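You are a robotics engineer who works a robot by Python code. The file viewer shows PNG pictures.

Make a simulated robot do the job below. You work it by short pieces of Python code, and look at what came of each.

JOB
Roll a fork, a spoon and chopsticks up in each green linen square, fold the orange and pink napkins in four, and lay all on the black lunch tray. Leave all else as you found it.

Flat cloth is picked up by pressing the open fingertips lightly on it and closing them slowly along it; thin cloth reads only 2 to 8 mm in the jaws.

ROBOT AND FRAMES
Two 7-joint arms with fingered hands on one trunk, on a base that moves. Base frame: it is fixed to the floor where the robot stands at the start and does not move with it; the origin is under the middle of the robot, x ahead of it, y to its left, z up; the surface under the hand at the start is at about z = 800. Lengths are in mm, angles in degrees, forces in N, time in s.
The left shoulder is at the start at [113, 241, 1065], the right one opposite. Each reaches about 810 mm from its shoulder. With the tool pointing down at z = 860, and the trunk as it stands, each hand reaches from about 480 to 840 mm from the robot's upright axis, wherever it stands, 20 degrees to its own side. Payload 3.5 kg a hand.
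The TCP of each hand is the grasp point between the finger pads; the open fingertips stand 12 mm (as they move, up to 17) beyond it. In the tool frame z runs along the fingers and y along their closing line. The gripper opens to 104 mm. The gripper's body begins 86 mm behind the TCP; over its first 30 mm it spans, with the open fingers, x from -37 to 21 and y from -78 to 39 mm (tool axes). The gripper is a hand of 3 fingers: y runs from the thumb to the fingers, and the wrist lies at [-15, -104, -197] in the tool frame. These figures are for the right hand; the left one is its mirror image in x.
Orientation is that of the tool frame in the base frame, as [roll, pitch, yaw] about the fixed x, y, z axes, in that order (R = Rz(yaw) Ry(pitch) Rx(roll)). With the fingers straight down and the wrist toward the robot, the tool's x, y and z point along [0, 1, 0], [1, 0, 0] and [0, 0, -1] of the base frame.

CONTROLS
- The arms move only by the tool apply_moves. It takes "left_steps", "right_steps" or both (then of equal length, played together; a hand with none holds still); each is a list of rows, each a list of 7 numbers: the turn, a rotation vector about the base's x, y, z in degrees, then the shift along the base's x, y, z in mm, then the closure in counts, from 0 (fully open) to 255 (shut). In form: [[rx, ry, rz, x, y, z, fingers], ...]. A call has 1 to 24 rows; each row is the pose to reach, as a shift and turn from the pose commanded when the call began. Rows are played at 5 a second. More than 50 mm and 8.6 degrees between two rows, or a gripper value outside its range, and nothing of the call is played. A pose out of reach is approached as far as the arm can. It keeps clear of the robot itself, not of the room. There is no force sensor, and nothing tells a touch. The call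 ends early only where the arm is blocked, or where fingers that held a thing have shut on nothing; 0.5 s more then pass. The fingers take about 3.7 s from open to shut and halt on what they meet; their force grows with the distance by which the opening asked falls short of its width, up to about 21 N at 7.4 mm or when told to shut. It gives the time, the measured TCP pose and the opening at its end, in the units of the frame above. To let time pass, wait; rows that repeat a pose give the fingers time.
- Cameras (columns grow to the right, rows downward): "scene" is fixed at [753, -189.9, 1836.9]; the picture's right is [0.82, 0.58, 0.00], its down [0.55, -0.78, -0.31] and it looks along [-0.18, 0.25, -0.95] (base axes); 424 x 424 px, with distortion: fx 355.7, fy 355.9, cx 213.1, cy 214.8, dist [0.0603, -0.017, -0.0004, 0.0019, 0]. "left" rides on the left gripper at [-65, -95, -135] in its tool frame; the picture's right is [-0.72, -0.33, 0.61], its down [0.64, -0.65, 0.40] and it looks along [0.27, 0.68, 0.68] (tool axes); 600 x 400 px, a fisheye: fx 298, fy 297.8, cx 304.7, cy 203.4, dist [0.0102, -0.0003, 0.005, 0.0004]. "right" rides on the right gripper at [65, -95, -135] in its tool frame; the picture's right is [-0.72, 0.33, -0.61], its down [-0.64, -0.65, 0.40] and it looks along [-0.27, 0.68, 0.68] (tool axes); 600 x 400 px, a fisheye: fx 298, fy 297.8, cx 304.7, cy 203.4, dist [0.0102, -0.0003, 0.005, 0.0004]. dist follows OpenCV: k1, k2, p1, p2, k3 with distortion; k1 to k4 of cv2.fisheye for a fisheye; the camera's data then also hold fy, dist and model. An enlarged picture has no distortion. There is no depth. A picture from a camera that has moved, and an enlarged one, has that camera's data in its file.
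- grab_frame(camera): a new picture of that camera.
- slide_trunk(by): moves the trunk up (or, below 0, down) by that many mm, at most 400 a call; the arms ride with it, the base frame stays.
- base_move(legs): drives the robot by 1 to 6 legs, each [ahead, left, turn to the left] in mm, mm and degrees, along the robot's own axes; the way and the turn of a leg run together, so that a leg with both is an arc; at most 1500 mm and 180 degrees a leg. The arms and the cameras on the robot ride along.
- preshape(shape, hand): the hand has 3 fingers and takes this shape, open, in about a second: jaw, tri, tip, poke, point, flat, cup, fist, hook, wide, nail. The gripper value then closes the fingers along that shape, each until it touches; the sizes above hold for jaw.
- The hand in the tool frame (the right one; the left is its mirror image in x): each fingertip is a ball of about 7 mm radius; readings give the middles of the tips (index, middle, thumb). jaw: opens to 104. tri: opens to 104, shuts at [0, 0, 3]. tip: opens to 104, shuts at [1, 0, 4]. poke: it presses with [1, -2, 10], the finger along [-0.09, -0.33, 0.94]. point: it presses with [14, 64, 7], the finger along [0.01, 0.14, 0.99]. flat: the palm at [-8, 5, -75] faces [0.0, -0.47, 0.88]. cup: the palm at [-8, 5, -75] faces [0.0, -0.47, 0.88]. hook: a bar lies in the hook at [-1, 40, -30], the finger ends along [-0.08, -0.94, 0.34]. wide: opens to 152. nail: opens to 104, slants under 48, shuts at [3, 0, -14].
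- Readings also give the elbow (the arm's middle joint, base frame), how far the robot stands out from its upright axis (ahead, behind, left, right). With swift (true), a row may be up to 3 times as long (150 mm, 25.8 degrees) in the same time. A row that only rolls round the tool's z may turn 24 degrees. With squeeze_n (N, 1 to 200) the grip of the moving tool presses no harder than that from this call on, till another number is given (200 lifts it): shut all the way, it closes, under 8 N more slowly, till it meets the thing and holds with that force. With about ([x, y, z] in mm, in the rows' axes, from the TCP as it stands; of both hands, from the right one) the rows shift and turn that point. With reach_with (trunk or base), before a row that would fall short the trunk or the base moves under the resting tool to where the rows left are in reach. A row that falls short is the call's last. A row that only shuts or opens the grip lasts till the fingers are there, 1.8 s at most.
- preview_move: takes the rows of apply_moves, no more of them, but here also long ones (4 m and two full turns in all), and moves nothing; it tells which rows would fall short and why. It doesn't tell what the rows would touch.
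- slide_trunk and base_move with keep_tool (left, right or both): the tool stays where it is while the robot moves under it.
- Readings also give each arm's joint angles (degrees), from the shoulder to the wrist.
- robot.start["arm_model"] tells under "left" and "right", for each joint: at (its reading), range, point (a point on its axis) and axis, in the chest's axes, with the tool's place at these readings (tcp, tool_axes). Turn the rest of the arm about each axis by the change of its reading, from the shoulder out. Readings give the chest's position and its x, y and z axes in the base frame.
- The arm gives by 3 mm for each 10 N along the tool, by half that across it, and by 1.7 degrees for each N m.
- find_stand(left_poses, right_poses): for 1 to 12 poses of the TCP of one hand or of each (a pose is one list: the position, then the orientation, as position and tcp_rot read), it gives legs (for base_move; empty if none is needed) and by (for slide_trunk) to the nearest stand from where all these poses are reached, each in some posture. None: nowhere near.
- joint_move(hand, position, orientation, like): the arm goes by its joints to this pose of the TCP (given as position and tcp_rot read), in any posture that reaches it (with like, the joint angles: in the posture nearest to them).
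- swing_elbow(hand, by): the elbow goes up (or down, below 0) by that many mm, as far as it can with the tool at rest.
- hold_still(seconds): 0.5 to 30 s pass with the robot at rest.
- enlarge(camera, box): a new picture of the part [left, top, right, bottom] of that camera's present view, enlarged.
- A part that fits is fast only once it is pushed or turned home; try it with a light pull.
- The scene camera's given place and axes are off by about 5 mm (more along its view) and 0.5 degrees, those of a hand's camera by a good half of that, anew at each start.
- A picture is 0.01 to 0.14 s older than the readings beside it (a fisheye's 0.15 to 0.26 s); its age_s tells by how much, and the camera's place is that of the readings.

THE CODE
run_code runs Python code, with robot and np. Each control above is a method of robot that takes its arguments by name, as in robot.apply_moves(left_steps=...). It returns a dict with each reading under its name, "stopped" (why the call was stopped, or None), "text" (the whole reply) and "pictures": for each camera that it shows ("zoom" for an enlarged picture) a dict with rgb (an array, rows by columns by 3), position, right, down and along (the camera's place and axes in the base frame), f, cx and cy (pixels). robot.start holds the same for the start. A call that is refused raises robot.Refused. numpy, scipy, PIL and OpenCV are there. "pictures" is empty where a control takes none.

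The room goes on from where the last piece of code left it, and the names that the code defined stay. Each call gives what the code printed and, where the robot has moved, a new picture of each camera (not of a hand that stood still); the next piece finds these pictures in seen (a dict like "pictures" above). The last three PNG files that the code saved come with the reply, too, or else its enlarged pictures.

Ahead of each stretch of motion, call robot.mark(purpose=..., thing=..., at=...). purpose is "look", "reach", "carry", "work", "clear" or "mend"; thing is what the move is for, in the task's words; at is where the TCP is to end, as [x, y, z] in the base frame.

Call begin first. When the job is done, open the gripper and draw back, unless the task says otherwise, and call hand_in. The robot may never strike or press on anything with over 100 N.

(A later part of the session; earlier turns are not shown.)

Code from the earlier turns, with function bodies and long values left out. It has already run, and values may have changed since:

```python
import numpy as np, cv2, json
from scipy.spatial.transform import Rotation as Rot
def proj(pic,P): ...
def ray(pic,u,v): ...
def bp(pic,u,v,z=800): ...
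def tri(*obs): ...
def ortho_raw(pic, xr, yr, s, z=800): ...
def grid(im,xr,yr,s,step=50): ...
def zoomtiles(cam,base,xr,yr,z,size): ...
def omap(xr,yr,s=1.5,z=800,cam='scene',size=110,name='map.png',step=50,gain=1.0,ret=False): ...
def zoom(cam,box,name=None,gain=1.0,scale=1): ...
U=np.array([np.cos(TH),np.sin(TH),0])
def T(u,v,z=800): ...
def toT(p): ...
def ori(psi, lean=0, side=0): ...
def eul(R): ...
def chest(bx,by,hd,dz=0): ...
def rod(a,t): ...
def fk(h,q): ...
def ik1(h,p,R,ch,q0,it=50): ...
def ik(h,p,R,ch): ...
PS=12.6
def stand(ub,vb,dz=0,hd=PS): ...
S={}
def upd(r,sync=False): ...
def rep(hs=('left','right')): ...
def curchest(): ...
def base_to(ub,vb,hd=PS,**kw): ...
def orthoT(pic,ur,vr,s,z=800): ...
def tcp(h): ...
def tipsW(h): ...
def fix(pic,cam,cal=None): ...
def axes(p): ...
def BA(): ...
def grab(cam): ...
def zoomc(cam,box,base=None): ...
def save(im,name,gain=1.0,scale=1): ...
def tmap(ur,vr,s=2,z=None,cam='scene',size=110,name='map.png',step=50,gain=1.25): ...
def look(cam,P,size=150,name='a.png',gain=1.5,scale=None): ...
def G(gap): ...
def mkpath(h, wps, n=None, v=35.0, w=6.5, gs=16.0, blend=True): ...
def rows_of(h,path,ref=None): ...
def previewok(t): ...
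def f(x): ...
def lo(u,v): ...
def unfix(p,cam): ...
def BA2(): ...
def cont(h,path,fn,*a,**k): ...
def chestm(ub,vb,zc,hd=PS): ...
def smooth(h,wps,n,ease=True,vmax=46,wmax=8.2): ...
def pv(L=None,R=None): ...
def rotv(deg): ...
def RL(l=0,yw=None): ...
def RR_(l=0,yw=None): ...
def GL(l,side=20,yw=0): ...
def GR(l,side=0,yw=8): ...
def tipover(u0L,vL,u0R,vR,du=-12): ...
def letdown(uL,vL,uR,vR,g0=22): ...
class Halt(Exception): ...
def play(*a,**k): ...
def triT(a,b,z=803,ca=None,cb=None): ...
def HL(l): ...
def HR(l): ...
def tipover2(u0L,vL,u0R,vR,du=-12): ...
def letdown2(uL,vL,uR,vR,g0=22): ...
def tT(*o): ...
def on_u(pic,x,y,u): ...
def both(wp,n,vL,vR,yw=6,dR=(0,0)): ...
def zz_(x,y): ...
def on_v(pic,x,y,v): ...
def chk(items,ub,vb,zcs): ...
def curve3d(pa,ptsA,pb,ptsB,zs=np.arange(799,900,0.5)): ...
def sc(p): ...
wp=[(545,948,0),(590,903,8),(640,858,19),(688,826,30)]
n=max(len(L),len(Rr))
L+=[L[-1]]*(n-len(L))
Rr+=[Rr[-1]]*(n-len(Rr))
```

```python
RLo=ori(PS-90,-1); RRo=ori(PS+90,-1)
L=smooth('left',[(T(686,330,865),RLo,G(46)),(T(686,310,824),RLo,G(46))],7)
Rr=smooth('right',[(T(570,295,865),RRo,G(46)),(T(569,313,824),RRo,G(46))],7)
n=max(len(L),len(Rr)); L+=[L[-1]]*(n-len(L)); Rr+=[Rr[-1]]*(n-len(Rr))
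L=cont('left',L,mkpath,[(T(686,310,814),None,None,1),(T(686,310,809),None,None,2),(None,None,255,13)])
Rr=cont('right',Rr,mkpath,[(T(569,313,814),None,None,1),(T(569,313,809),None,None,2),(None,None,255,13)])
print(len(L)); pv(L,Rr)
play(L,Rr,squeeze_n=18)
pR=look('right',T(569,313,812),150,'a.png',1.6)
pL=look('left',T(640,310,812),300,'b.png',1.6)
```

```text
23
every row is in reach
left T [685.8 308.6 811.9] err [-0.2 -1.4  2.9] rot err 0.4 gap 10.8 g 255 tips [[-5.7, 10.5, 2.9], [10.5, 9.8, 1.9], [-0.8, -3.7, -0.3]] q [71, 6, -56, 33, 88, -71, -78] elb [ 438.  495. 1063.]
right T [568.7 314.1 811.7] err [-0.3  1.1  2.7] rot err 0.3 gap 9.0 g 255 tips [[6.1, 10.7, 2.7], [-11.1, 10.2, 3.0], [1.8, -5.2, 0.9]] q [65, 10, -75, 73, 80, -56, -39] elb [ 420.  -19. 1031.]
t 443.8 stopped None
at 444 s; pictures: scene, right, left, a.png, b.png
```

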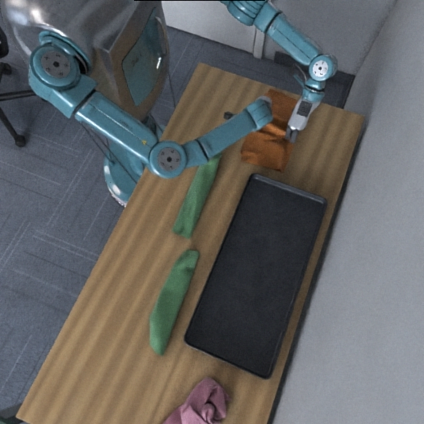

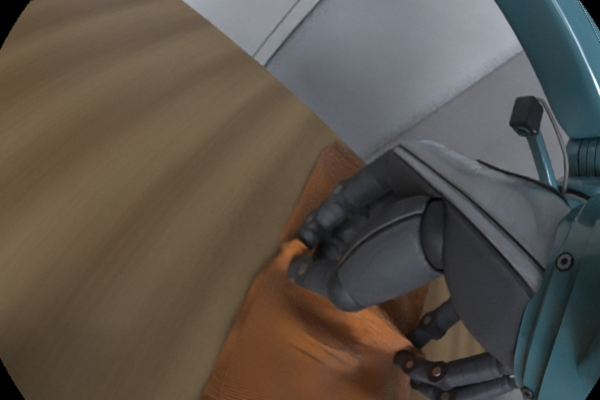

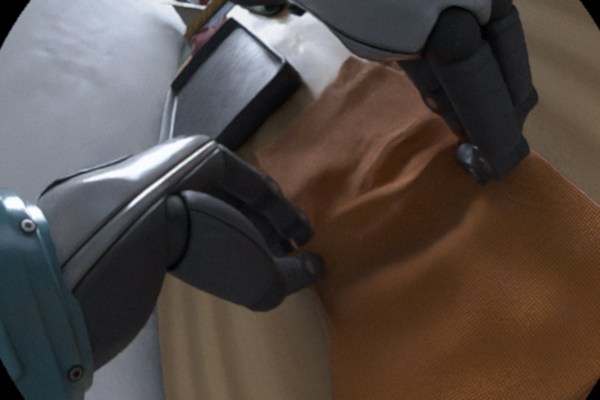

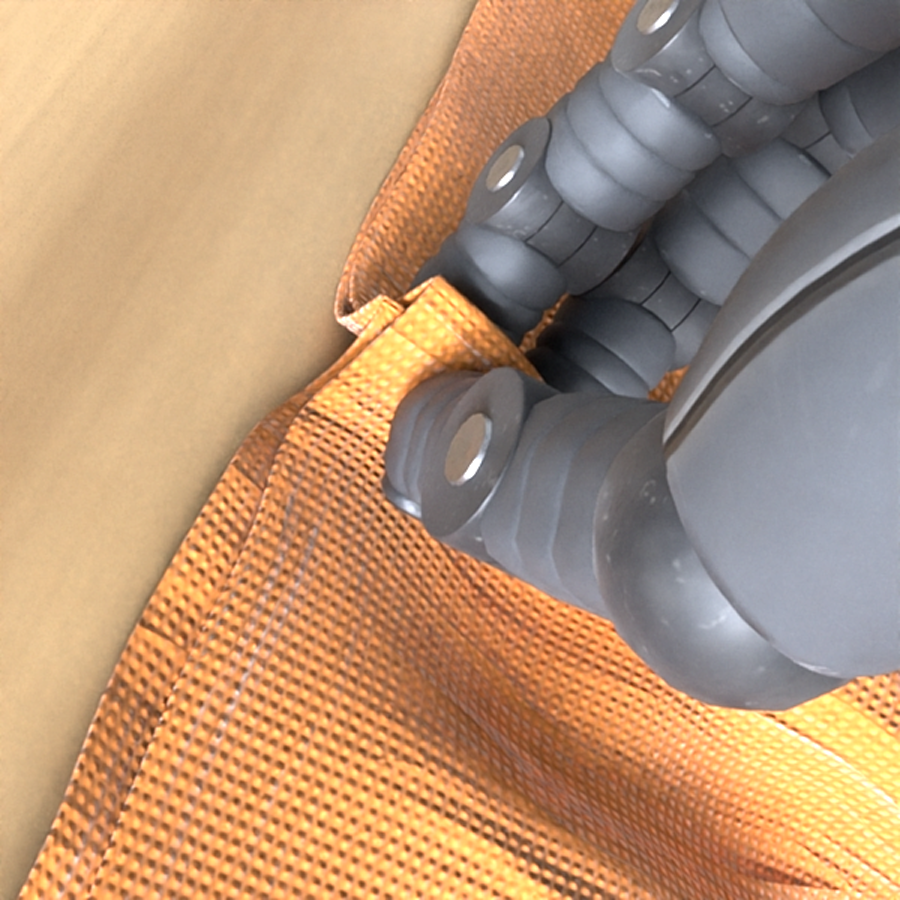

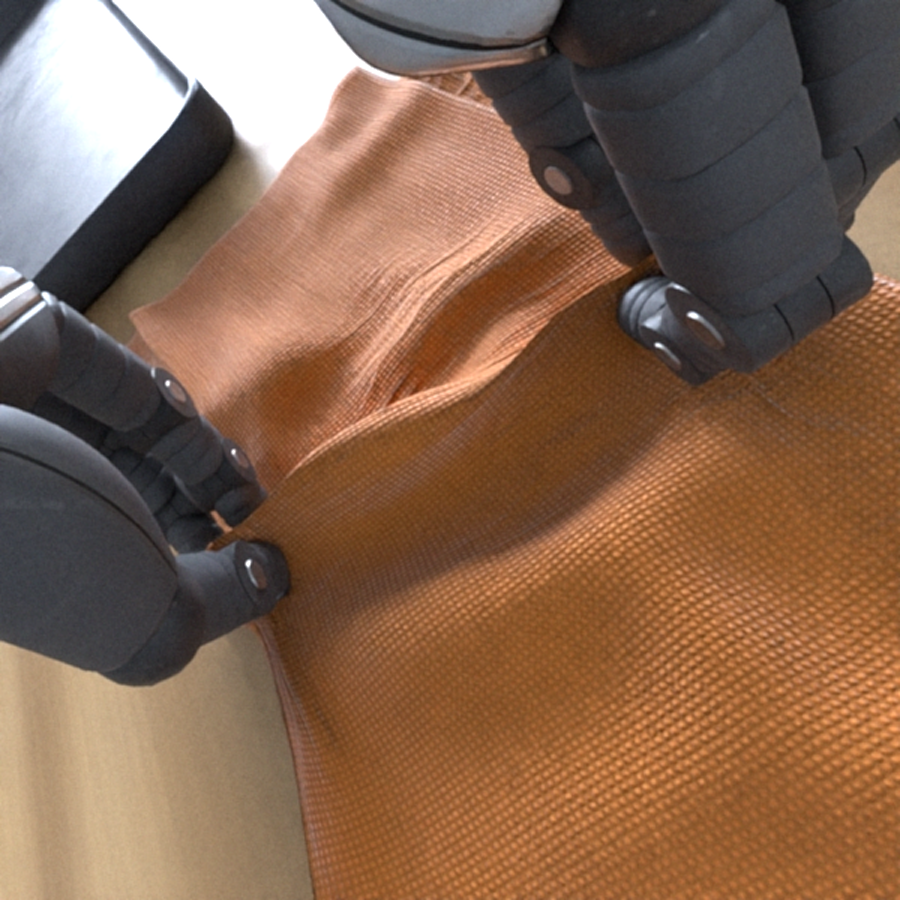

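```python
robot.mark(purpose='work',thing='fold the orange napkin in four',at=[float(x) for x in T(686,240,826)])
L=smooth('left',[(T(686,311,850),None,None),(T(687,325,920),None,None),(T(687,375,978),None,None)],14)
Rr=smooth('right',[(T(569,312,850),None,None),(T(567,325,920),None,None),(T(567,375,978),None,None)],14)
play(L,Rr)
pR=look('right',T(600,375,900),300,'a.png',1.6)
pL=look('left',T(620,375,900),330,'b.png',1.6)
pS=look('scene',T(625,375,900),100,'c.png',1.3)
```

```text
left T [686.8 375.6 978.1] err [-0.2  0.6  0.1] rot err 0.1 gap 10.4 g 255 tips [[-5.7, 10.5, 2.9], [10.5, 9.8, 1.9], [-0.8, -3.7, -0.3]] q [81, 21, -52, 56, 92, -87, -62] elb [ 443.  576. 1118.]
right T [566.6 374.8 978.2] err [-0.4 -0.2  0.2] rot err 0.0 gap 9.0 g 255 tips [[5.4, 10.7, 2.9], [-11.1, 10.2, 3.0], [1.8, -5.2, 0.9]] q [83, 2, -71, 75, 84, -68, -23] elb [ 455.   23. 1118.]
t 447.2 stopped None
at 449 s; pictures: scene, right, left, a.png, b.png, c.png
```

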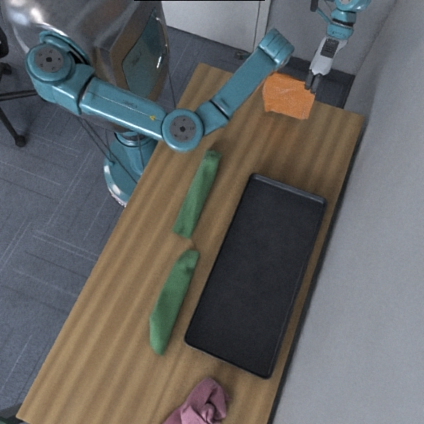

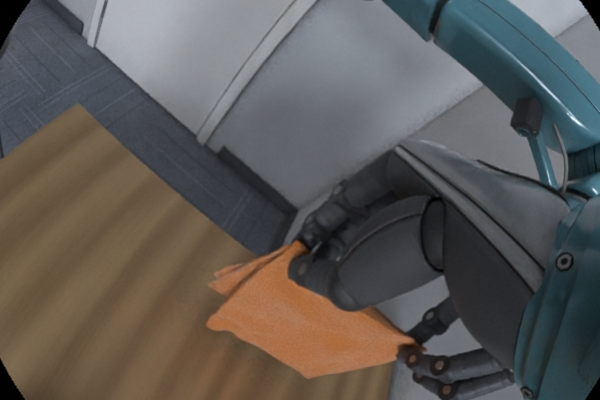

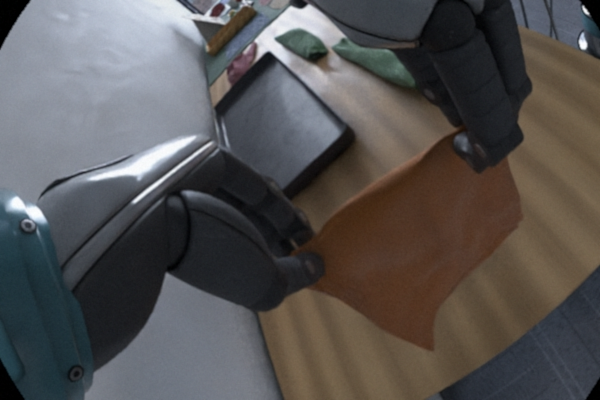

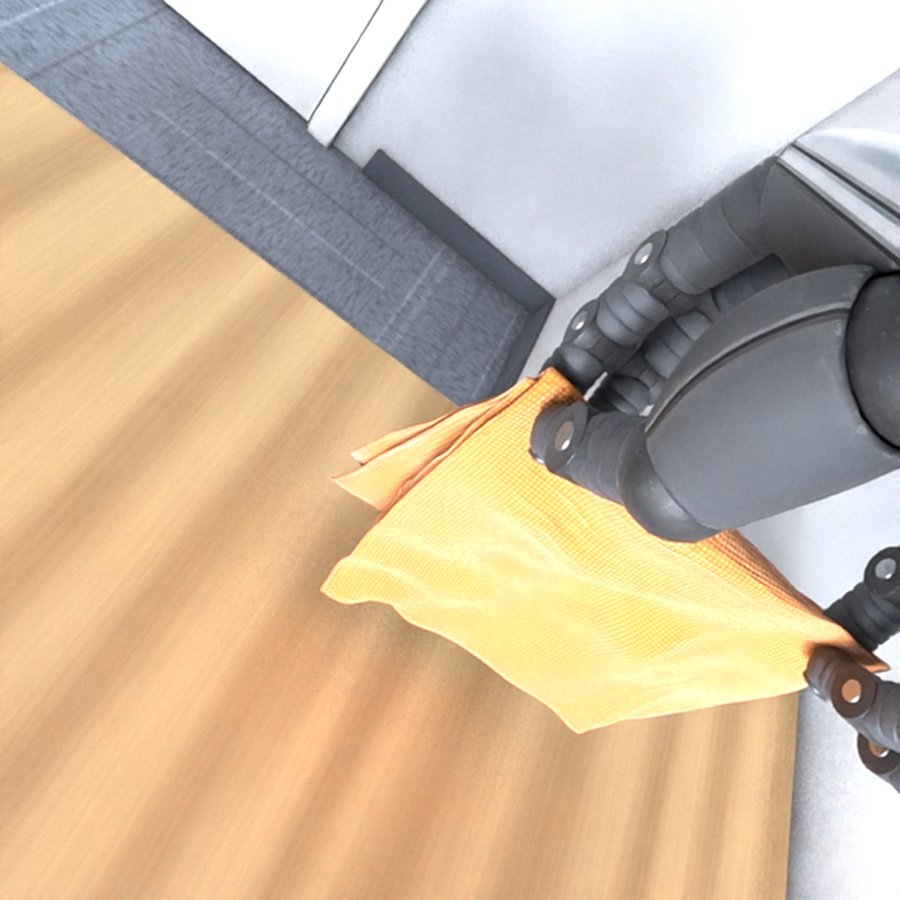

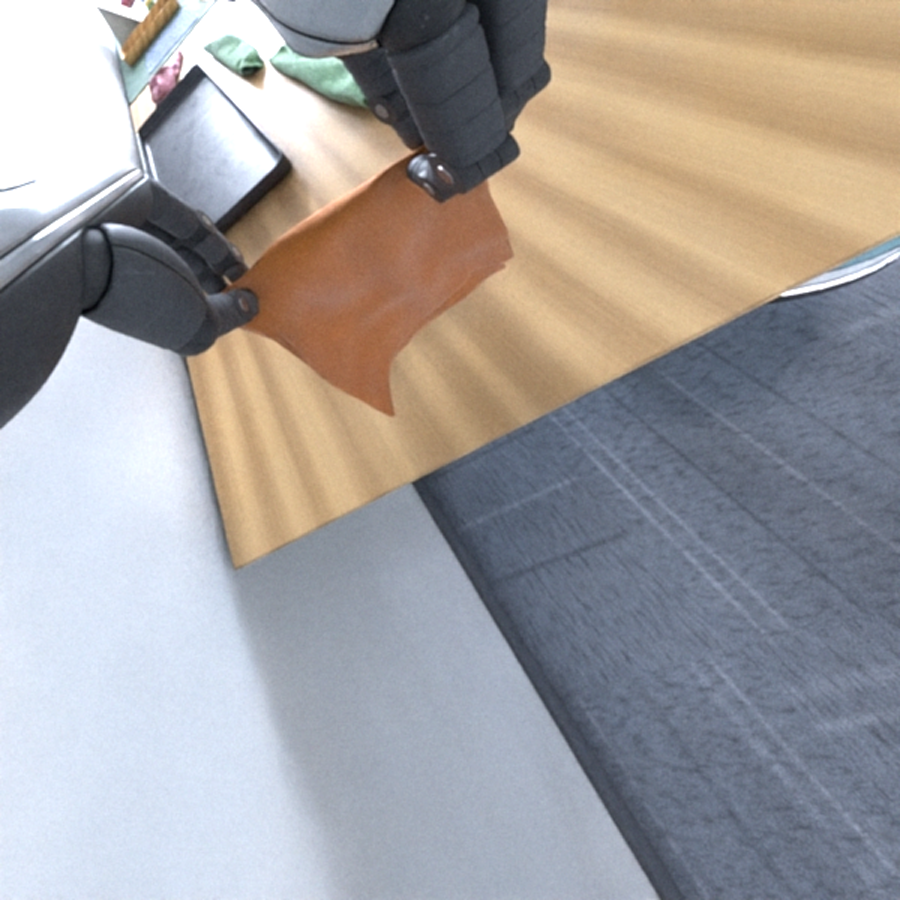

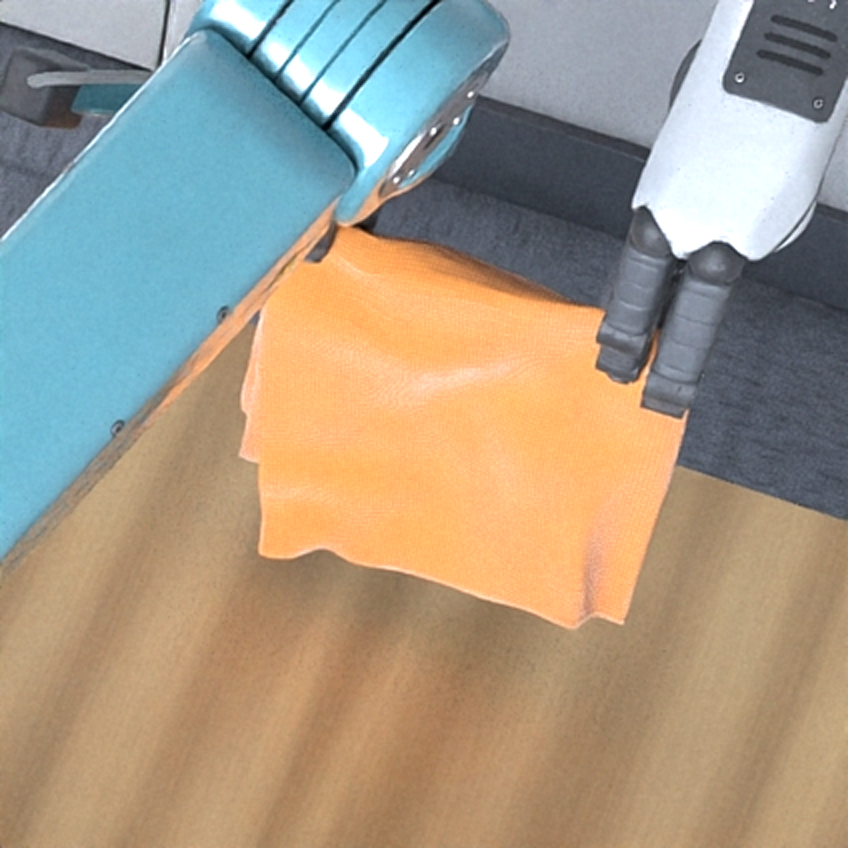

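```python
k=600/900; ks=424/848
print('R-half near',tT((pR,322*k,592*k),(pS,260*ks,556*ks)))
print('R-half far',tT((pR,580*k,733*k),(pS,624*ks,624*ks)), tT((pR,580*k,733*k),(pS,575*ks,628*ks)))
print('L-half near inner',tT((pR,332*k,478*k),(pS,240*ks,458*ks)),tT((pR,332*k,478*k),(pL,505*k,268*k)))
print('L-half near outer',tT((pR,350*k,453*k),(pL,512*k,258*k)))
print('L far', [np.round(toT(bp(pL,392*k,415*k,z)),1) for z in (835,850)])
```

```text
R-half near (array([577.3, 354.2, 819.1]), [0.6, 0.6])
R-half far (array([715.3, 363.5, 830.1]), [5.9, 5.9]) (array([701.3, 354.2, 841.6]), [0.7, 0.7])
L-half near inner (array([554.9, 392.8, 820.8]), [1.0, 1.0]) (array([553.8, 393.7, 823.1]), [1.7, 1.7])
L-half near outer (array([550.6, 397.2, 844.4]), [1.2, 1.2])
L far [array([681.7, 439.3, 835. ]), array([678.4, 441.3, 850. ])]
at 449 s; pictures: none, as the robot has not moved
```

```python
def rotu(deg): return Rot.from_rotvec(np.radians(deg)*U).as_matrix()
R0L=ori(PS-90); R0R=ori(PS+90)
print(np.round(toT((rotu(30)@R0L)[:,2]),2))
wp=[(372,963,2),(330,936,6),(285,893,13),(248,853,22),(222,827,30)]
L=mkpath('left',[(T(687,402,980),R0L,None,3)]); Rr=mkpath('right',[(T(567,402,980),R0R,None,3)])
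L=cont('left',L,smooth,[(T(687,v,z),rotu(l)@R0L,None) for v,z,l in wp],16)
Rr=cont('right',Rr,smooth,[(T(567,v,z),rotu(l)@R0R,None) for v,z,l in wp],16)
print(len(L),len(Rr)); pv(L,Rr)
```

```text
[ 0.    0.5  -0.87]
19 19
left hand would fall short: row 15, 16, 17, 18, 19 (row 15: the arm is stretched; short by 11.0 mm and 2.0 degrees; the last pose is in reach with the trunk moved by -200.0 mm; with reach_with the robot looks for a place from which the rows are in reach)
at 449 s; pictures: scene
```

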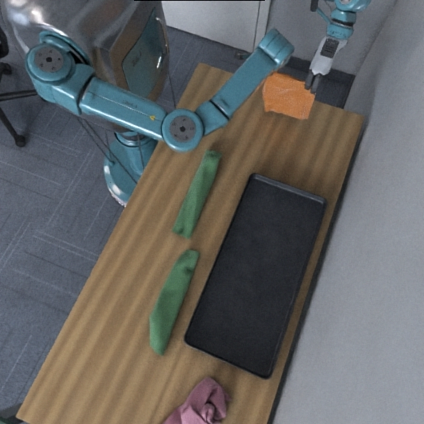

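```python
def lay2(uL,uR,lm):
    wp=[(372,963,2),(330,936,6),(285,893,13),(250,853,22),(226,827,30)]
    L=smooth('left',[(T(uL,404,980),R0L,None)],5); Rr=smooth('right',[(T(uR,404,980),R0R,None)],5)
    L=cont('left',L,smooth,[(T(uL,v,z),rotu(l*lm)@R0L,None) for v,z,l in wp],16)
    Rr=cont('right',Rr,smooth,[(T(uR,v,z),rotu(l*lm)@R0R,None) for v,z,l in wp],16)
    print(len(L),len(Rr)); pv(L,Rr); return L,Rr
L,Rr=lay2(605,485,0.9)
chk([('left',T(605,226,827),rotu(27)@R0L),('left',T(605,212,835),rotu(27)@R0L),('right',T(485,404,980),R0R),('right',T(485,226,827),rotu(27)@R0R)],90.3,246.7,[1190])
```

```text
21 21
every row is in reach
1190 l:e0/m21j2 l:e0/m18j2 r:e0/m25j2 r:e0/m42j4
at 449 s; pictures: scene
```

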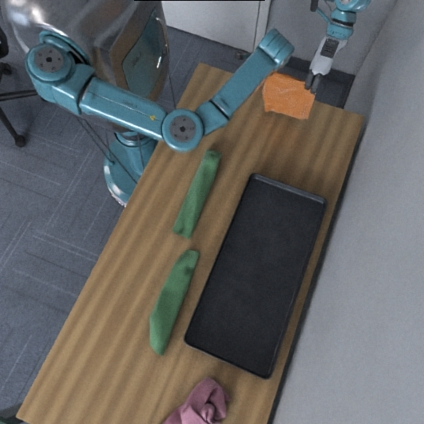

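```python
robot.mark(purpose='work',thing='fold the orange napkin in four',at=[float(x) for x in T(605,226,827)])
play(L,Rr)
pR=look('right',T(520,310,810),300,'a.png',1.6)
pL=look('left',T(545,320,805),380,'b.png',1.6)
pS=look('scene',T(545,300,810),100,'c.png',1.3)
```

```text
left T [604.9 226.5 827.1] err [-0.1  0.5  0.1] rot err 0.3 gap 10.1 g 255 tips [[-4.8, 9.7, 3.2], [10.5, 9.8, 1.9], [-0.8, -3.7, -0.3]] q [76, -3, -78, 54, 70, -78, -35] elb [ 441.  445. 1078.]
right T [485.4 226.3 827.1] err [0.4 0.3 0.1] rot err 0.2 gap 8.6 g 255 tips [[6.2, 10.4, 3.2], [-11.1, 10.2, 3.0], [0.1, -4.3, 1.3]] q [45, 40, -65, 101, 105, -40, -65] elb [ 320. -167.  998.]
t 453.6 stopped None
at 454 s; pictures: scene, right, left, a.png, b.png, c.png
```

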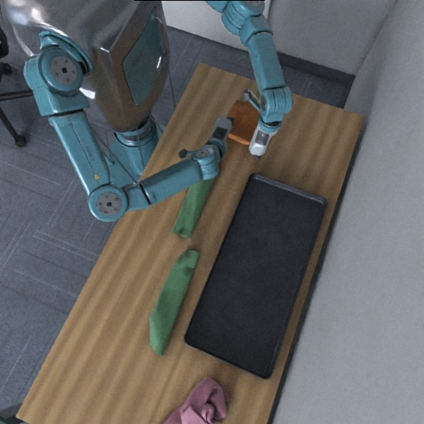

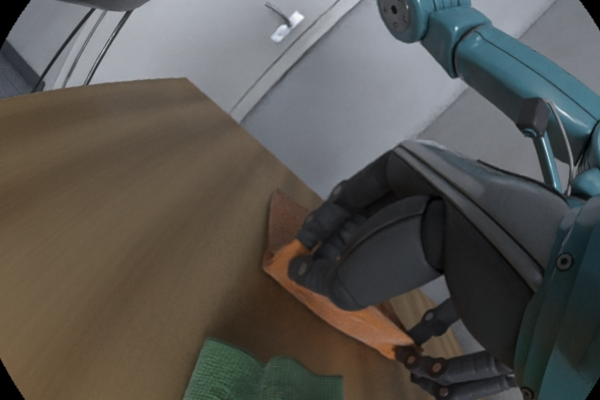

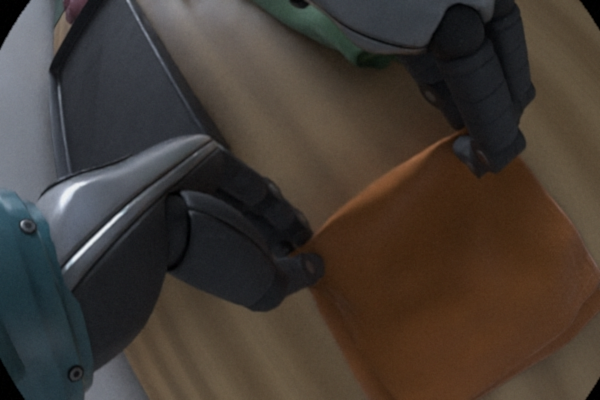

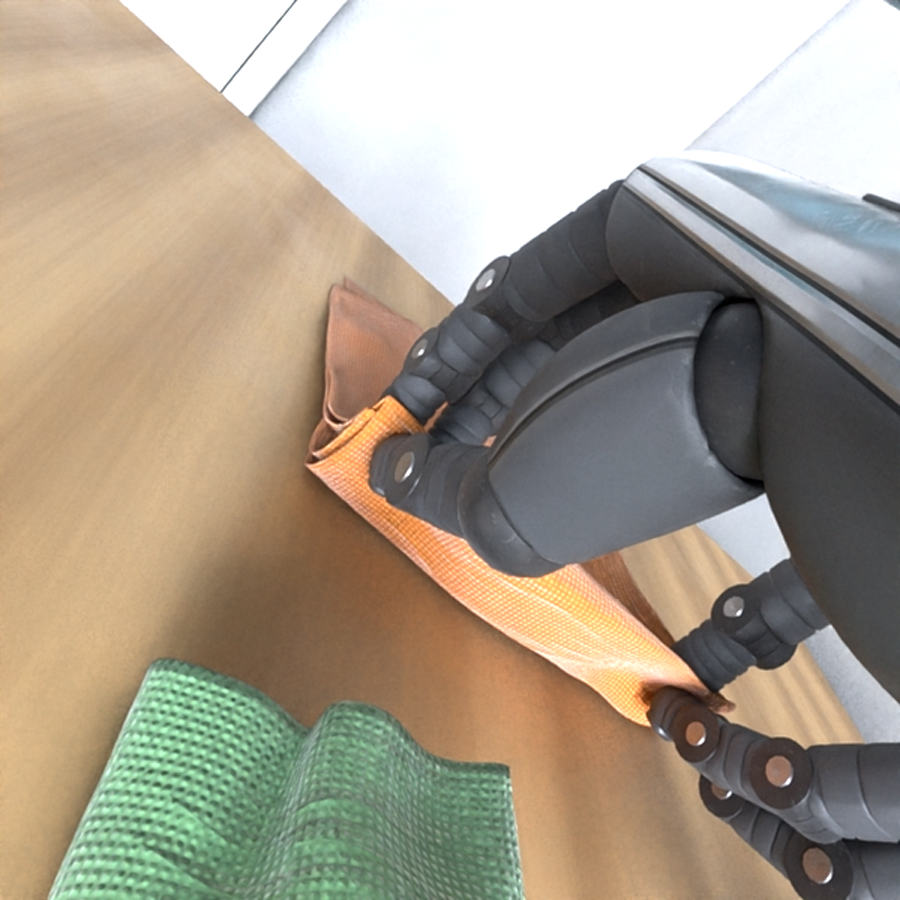

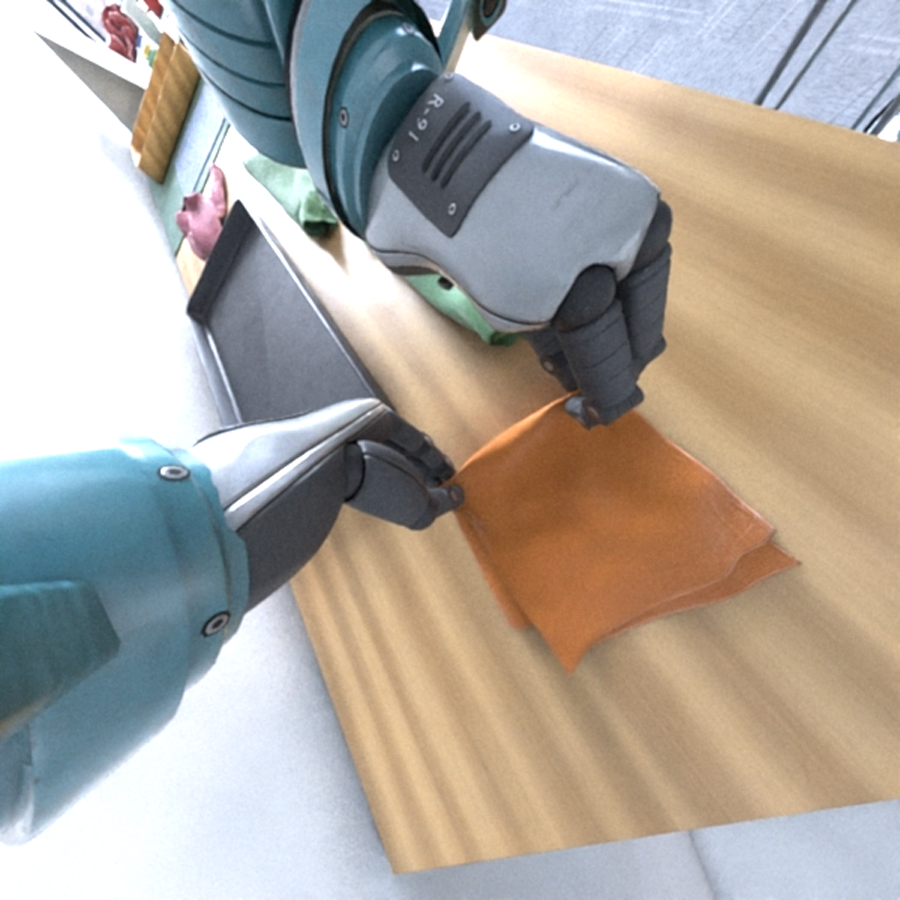

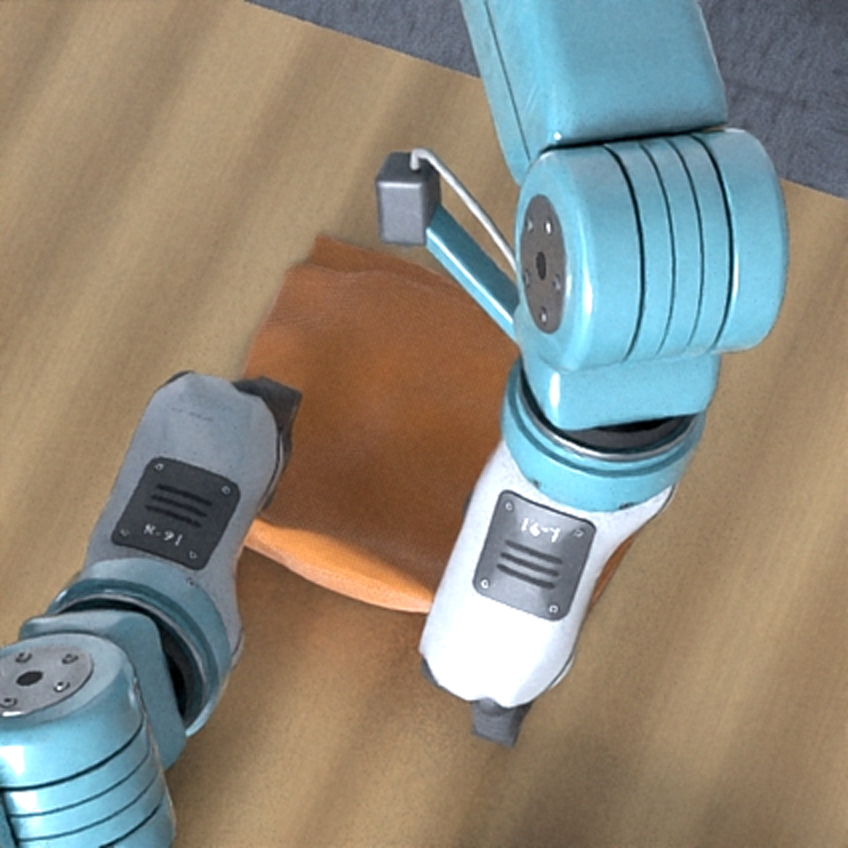

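```python
robot.mark(purpose='clear',thing='orange napkin',at=[float(x) for x in T(520,200,920)])
L=mkpath('left',[(T(605,219,826),None,None,2),(T(605,217,826),None,G(17),3),(T(605,208,836),None,G(34),4)])
Rr=mkpath('right',[(T(485,219,826),None,None,2),(T(485,217,827),None,G(17),3),(T(485,210,840),None,G(34),4)])
L=cont('left',L,smooth,[(T(603,205,875),rotu(18)@R0L,G(37)),(T(570,290,935),rotu(5)@ori(PS-58),G(39)),(T(520,420,950),ori(PS-25),G(39))],14)
Rr=cont('right',Rr,smooth,[(T(485,200,880),rotu(18)@R0R,G(37)),(T(490,150,935),rotu(5)@ori(PS+58),G(39)),(T(510,70,950),ori(PS+25),G(39))],14)
n=max(len(L),len(Rr)); L+=[L[-1]]*(n-len(L)); Rr+=[Rr[-1]]*(n-len(Rr)); print(n)
play(L,Rr)
tmap((420,680),(160,420),3,cam='scene',size=90,name='a.png',step=20)
pR=look('right',T(545,290,805),170,'b.png',1.5)
pL=look('left',T(545,290,805),200,'c.png',1.5)
```

```text
23
left T [519.4 420.3 949.6] err [-0.6  0.3 -0.4] rot err 0.3 gap 39.6 g 159 tips [[-6.3, 26.0, 4.3], [11.0, 26.0, 4.4], [0.7, -26.7, 2.3]] q [69, 59, -67, 136, 51, -73, 50] elb [ 323.  734. 1112.]
right T [510.1  70.4 950. ] err [0.1 0.4 0. ] rot err 0.3 gap 38.5 g 159 tips [[6.3, 26.2, 3.9], [-10.2, 26.5, 3.4], [-0.5, -26.7, 3.2]] q [64, 60, -62, 138, 50, -75, 48] elb [ 312. -242. 1103.]
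t 459.4 stopped None
at 459 s; pictures: scene, right, left, a.png, b.png, c.png
```

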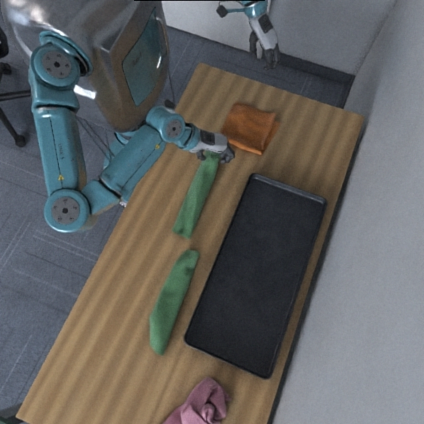

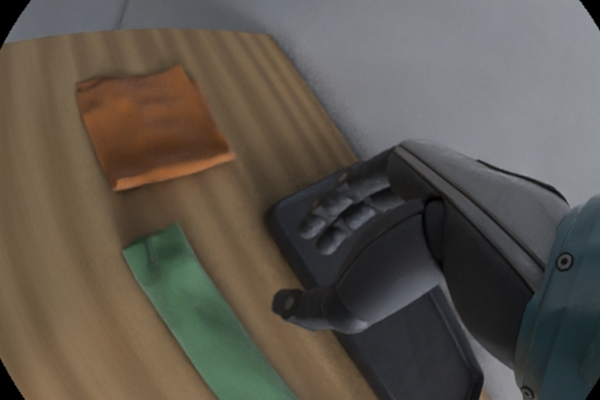

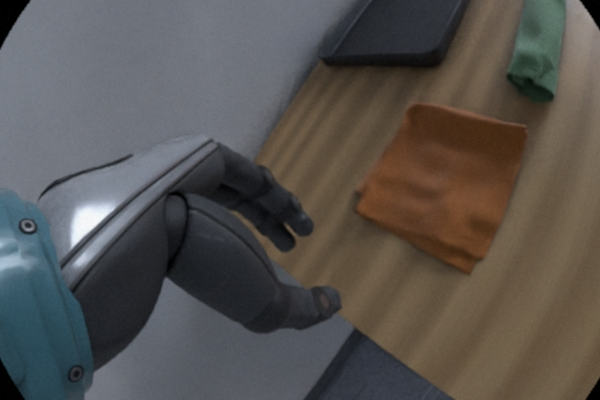

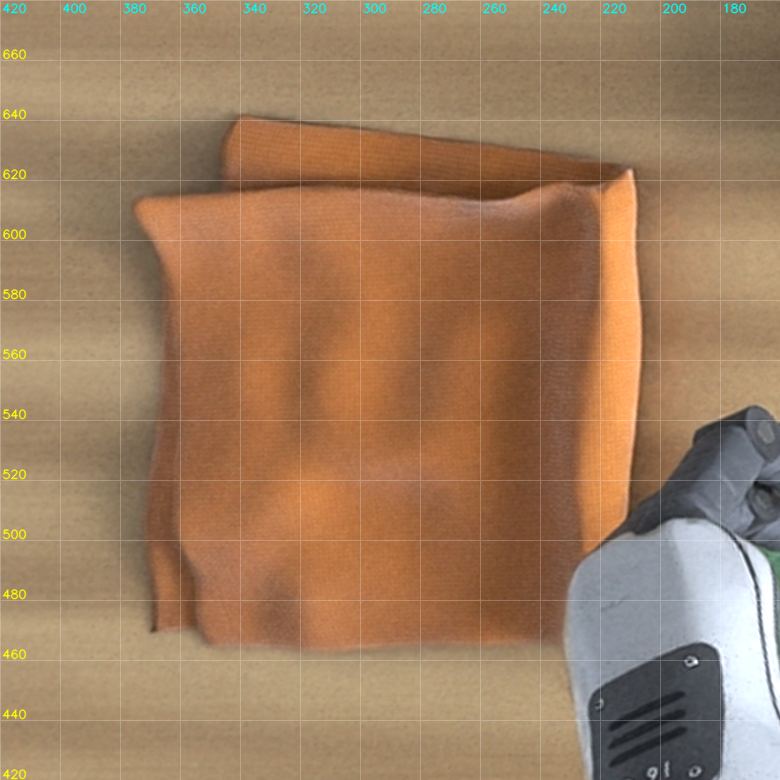

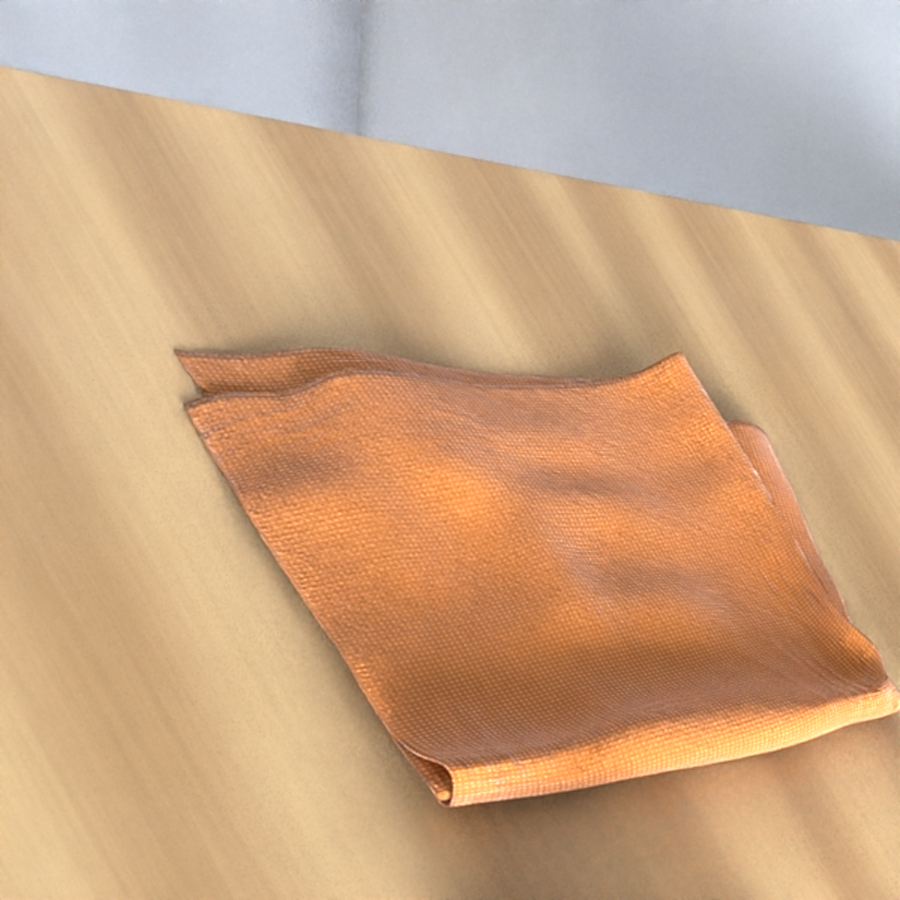

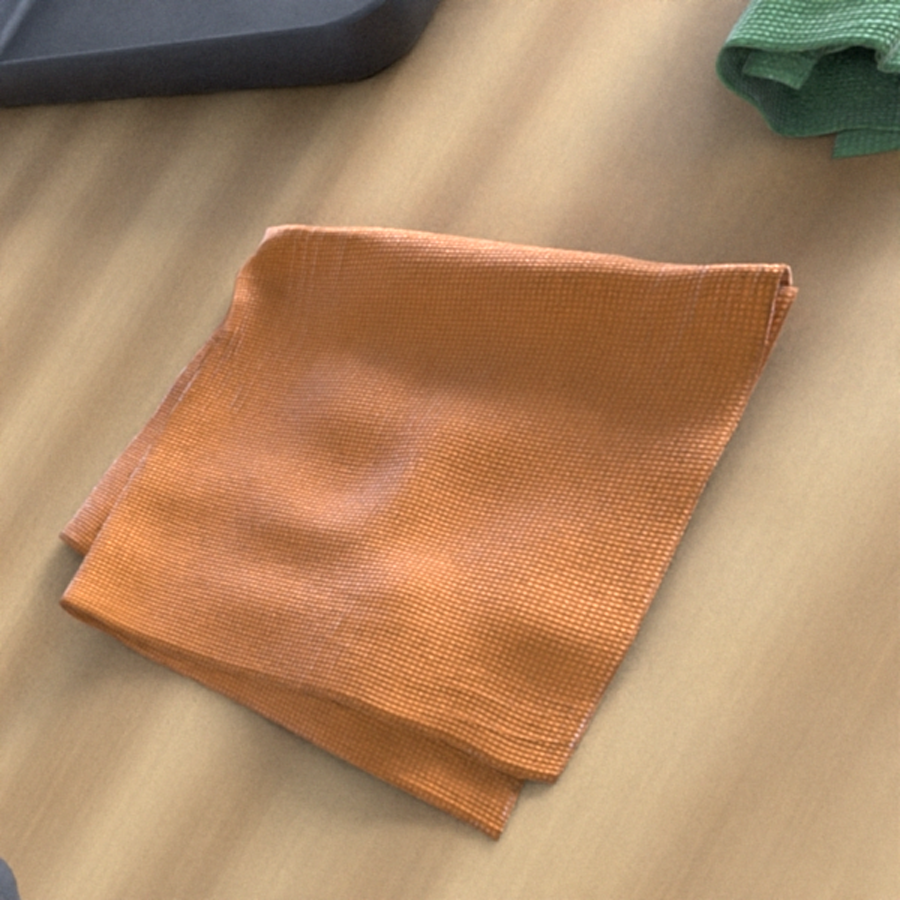

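```python
sb=grab('scene')
z=zoomc('scene',[0,224,200,424],sb); save(z['rgb'],'a.png',1.5,2)
z=zoomc('scene',[150,340,234,424],sb); save(z['rgb'],'b.png',1.3,2)
tmap((600,880),(-740,-400),2.6,cam='scene',size=80,name='c.png',step=20)
print({k:v for k,v in S.items() if 'stand' in k or 'robot' in k or 'chest' in k})
```

```text
{'robot x, y, heading': [34.2, 260.9, 12.3], 'stands out': [490.0, 240.0, 550.0, 560.0], 'chest position': [84.5, 272.7, 1190.2], 'chest axes': [[0.9665, 0.2151, -0.1404], [-0.2172, 0.9761, 0.0001], [0.1371, 0.0304, 0.9901]]}
at 459 s; pictures: a.png, b.png, c.png
```

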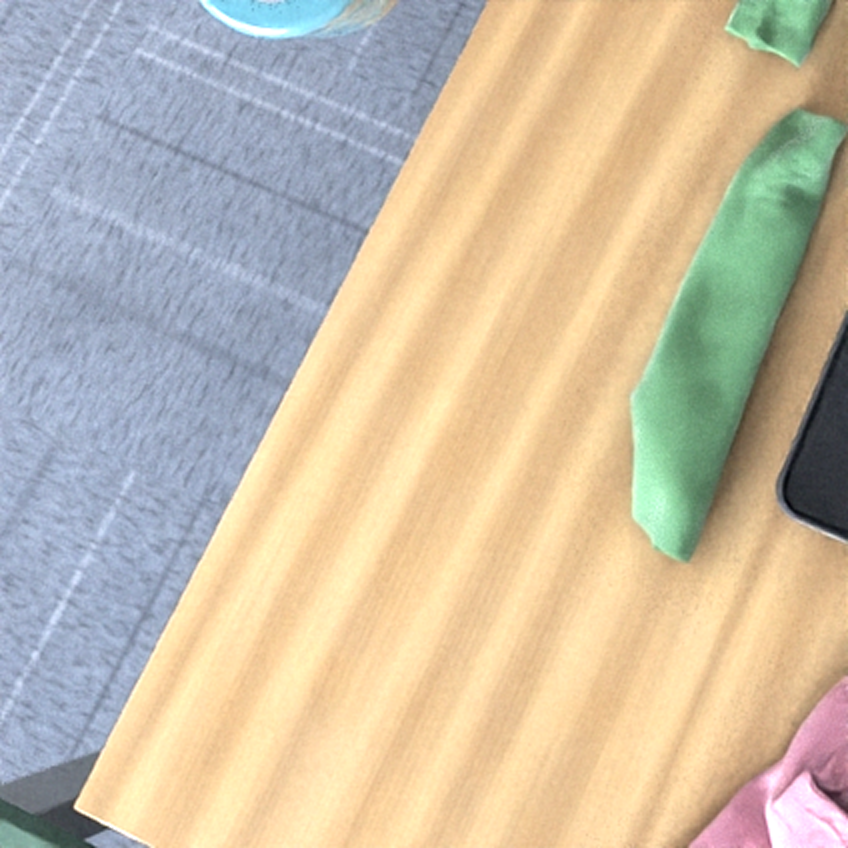

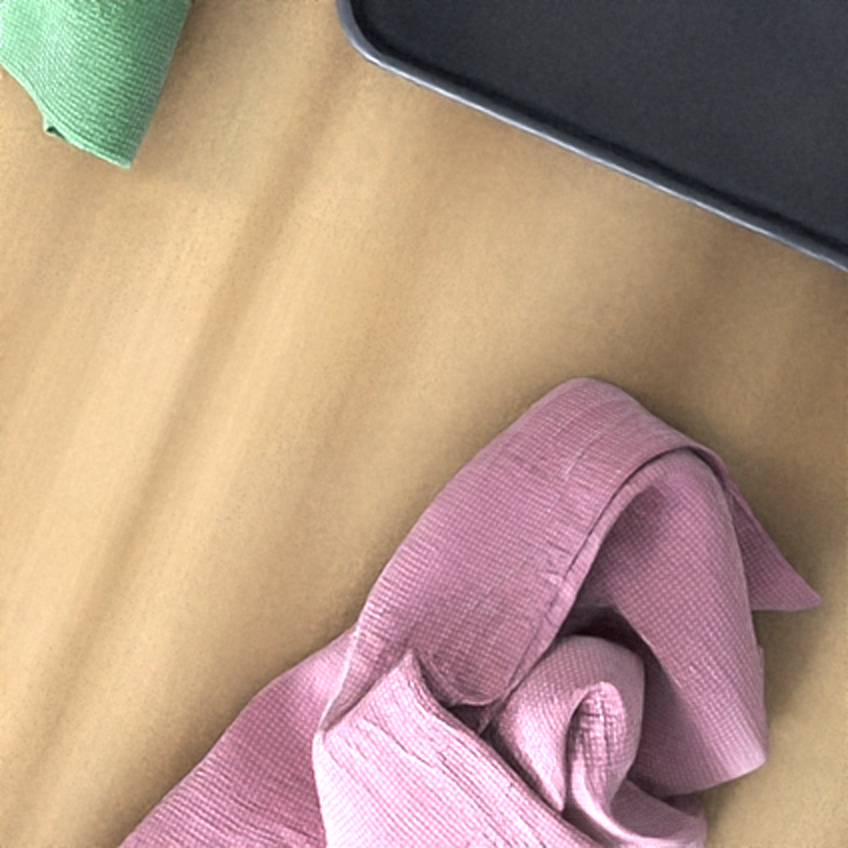

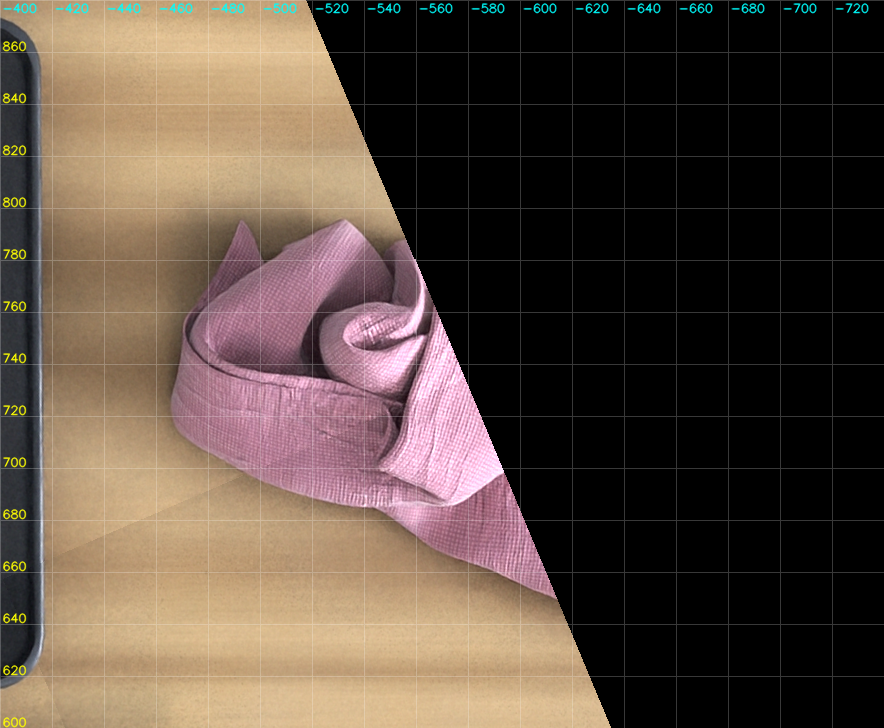

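```python
robot.mark(purpose='reach',thing='pink napkin',at=[float(x) for x in T(510,-530,950)])
r=base_to(90,-340)
rep()
pL=grab('left'); pR=grab('right')
```

```text
base [  93.5 -339.4] 12.8 stopped None
left T [ 521.4 -164.3  949.7] err [0. 0. 0.] rot err 0.0 gap 39.6 g 159 tips [[-6.3, 26.0, 4.3], [11.0, 26.0, 4.4], [0.7, -26.7, 2.3]] q [69, 59, -67, 136, 51, -74, 50] elb [ 322.  148. 1112.]
right T [ 515.  -514.5  950.1] err [0. 0. 0.] rot err 0.0 gap 38.5 g 159 tips [[6.3, 26.2, 3.9], [-10.2, 26.5, 3.4], [-0.5, -26.7, 3.2]] q [64, 60, -62, 138, 51, -75, 48] elb [ 319. -828. 1103.]
t 462.6 stopped None
at 463 s; pictures: scene, right, left
```

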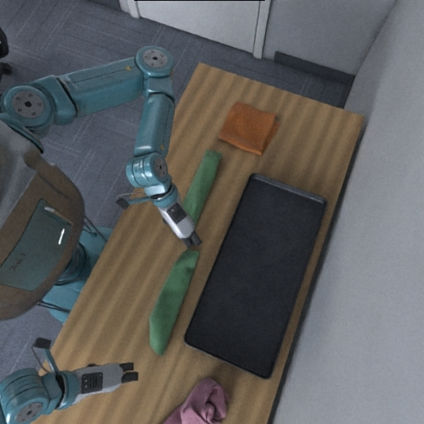

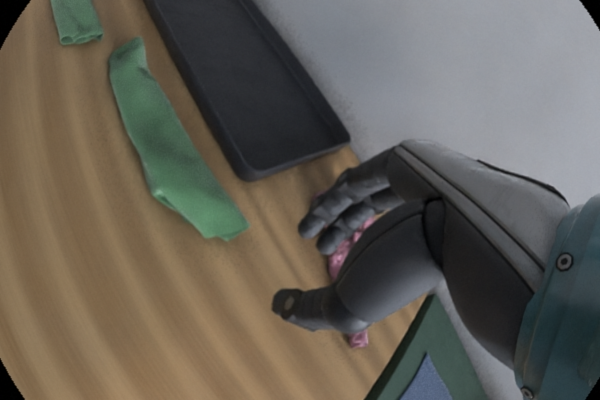

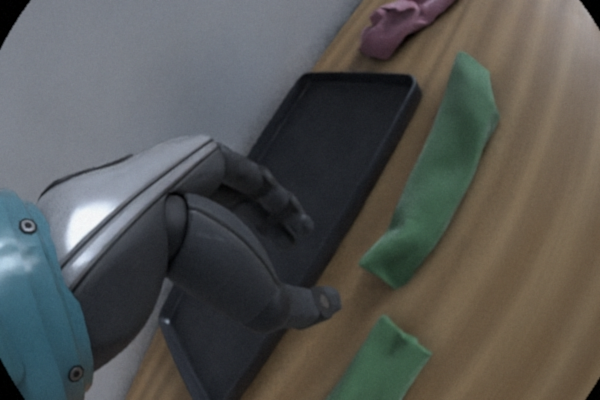

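```python
robot.mark(purpose='reach',thing='corner of the pink napkin',at=[float(x) for x in T(640,-400,950)])
L=smooth('left',[(T(640,-400,955),ori(PS-62),G(39))],9)
play(L,None)
pL=grab('left'); save(pL['rgb'],'a.png',1.4,2)
pL1=look('left',T(700,-590,815),200,'b.png',1.4)
```

```text
left T [ 640.3 -398.6  954.6] err [ 0.3  1.4 -0.4] rot err 0.2 gap 39.6 g 159 tips [[-6.3, 26.0, 4.3], [11.0, 26.0, 4.4], [0.7, -26.7, 2.3]] q [81, 11, -72, 78, 70, -64, 1] elb [ 454.  -67. 1109.]
t 464.7 stopped None
at 465 s; pictures: scene, left, a.png, b.png
```

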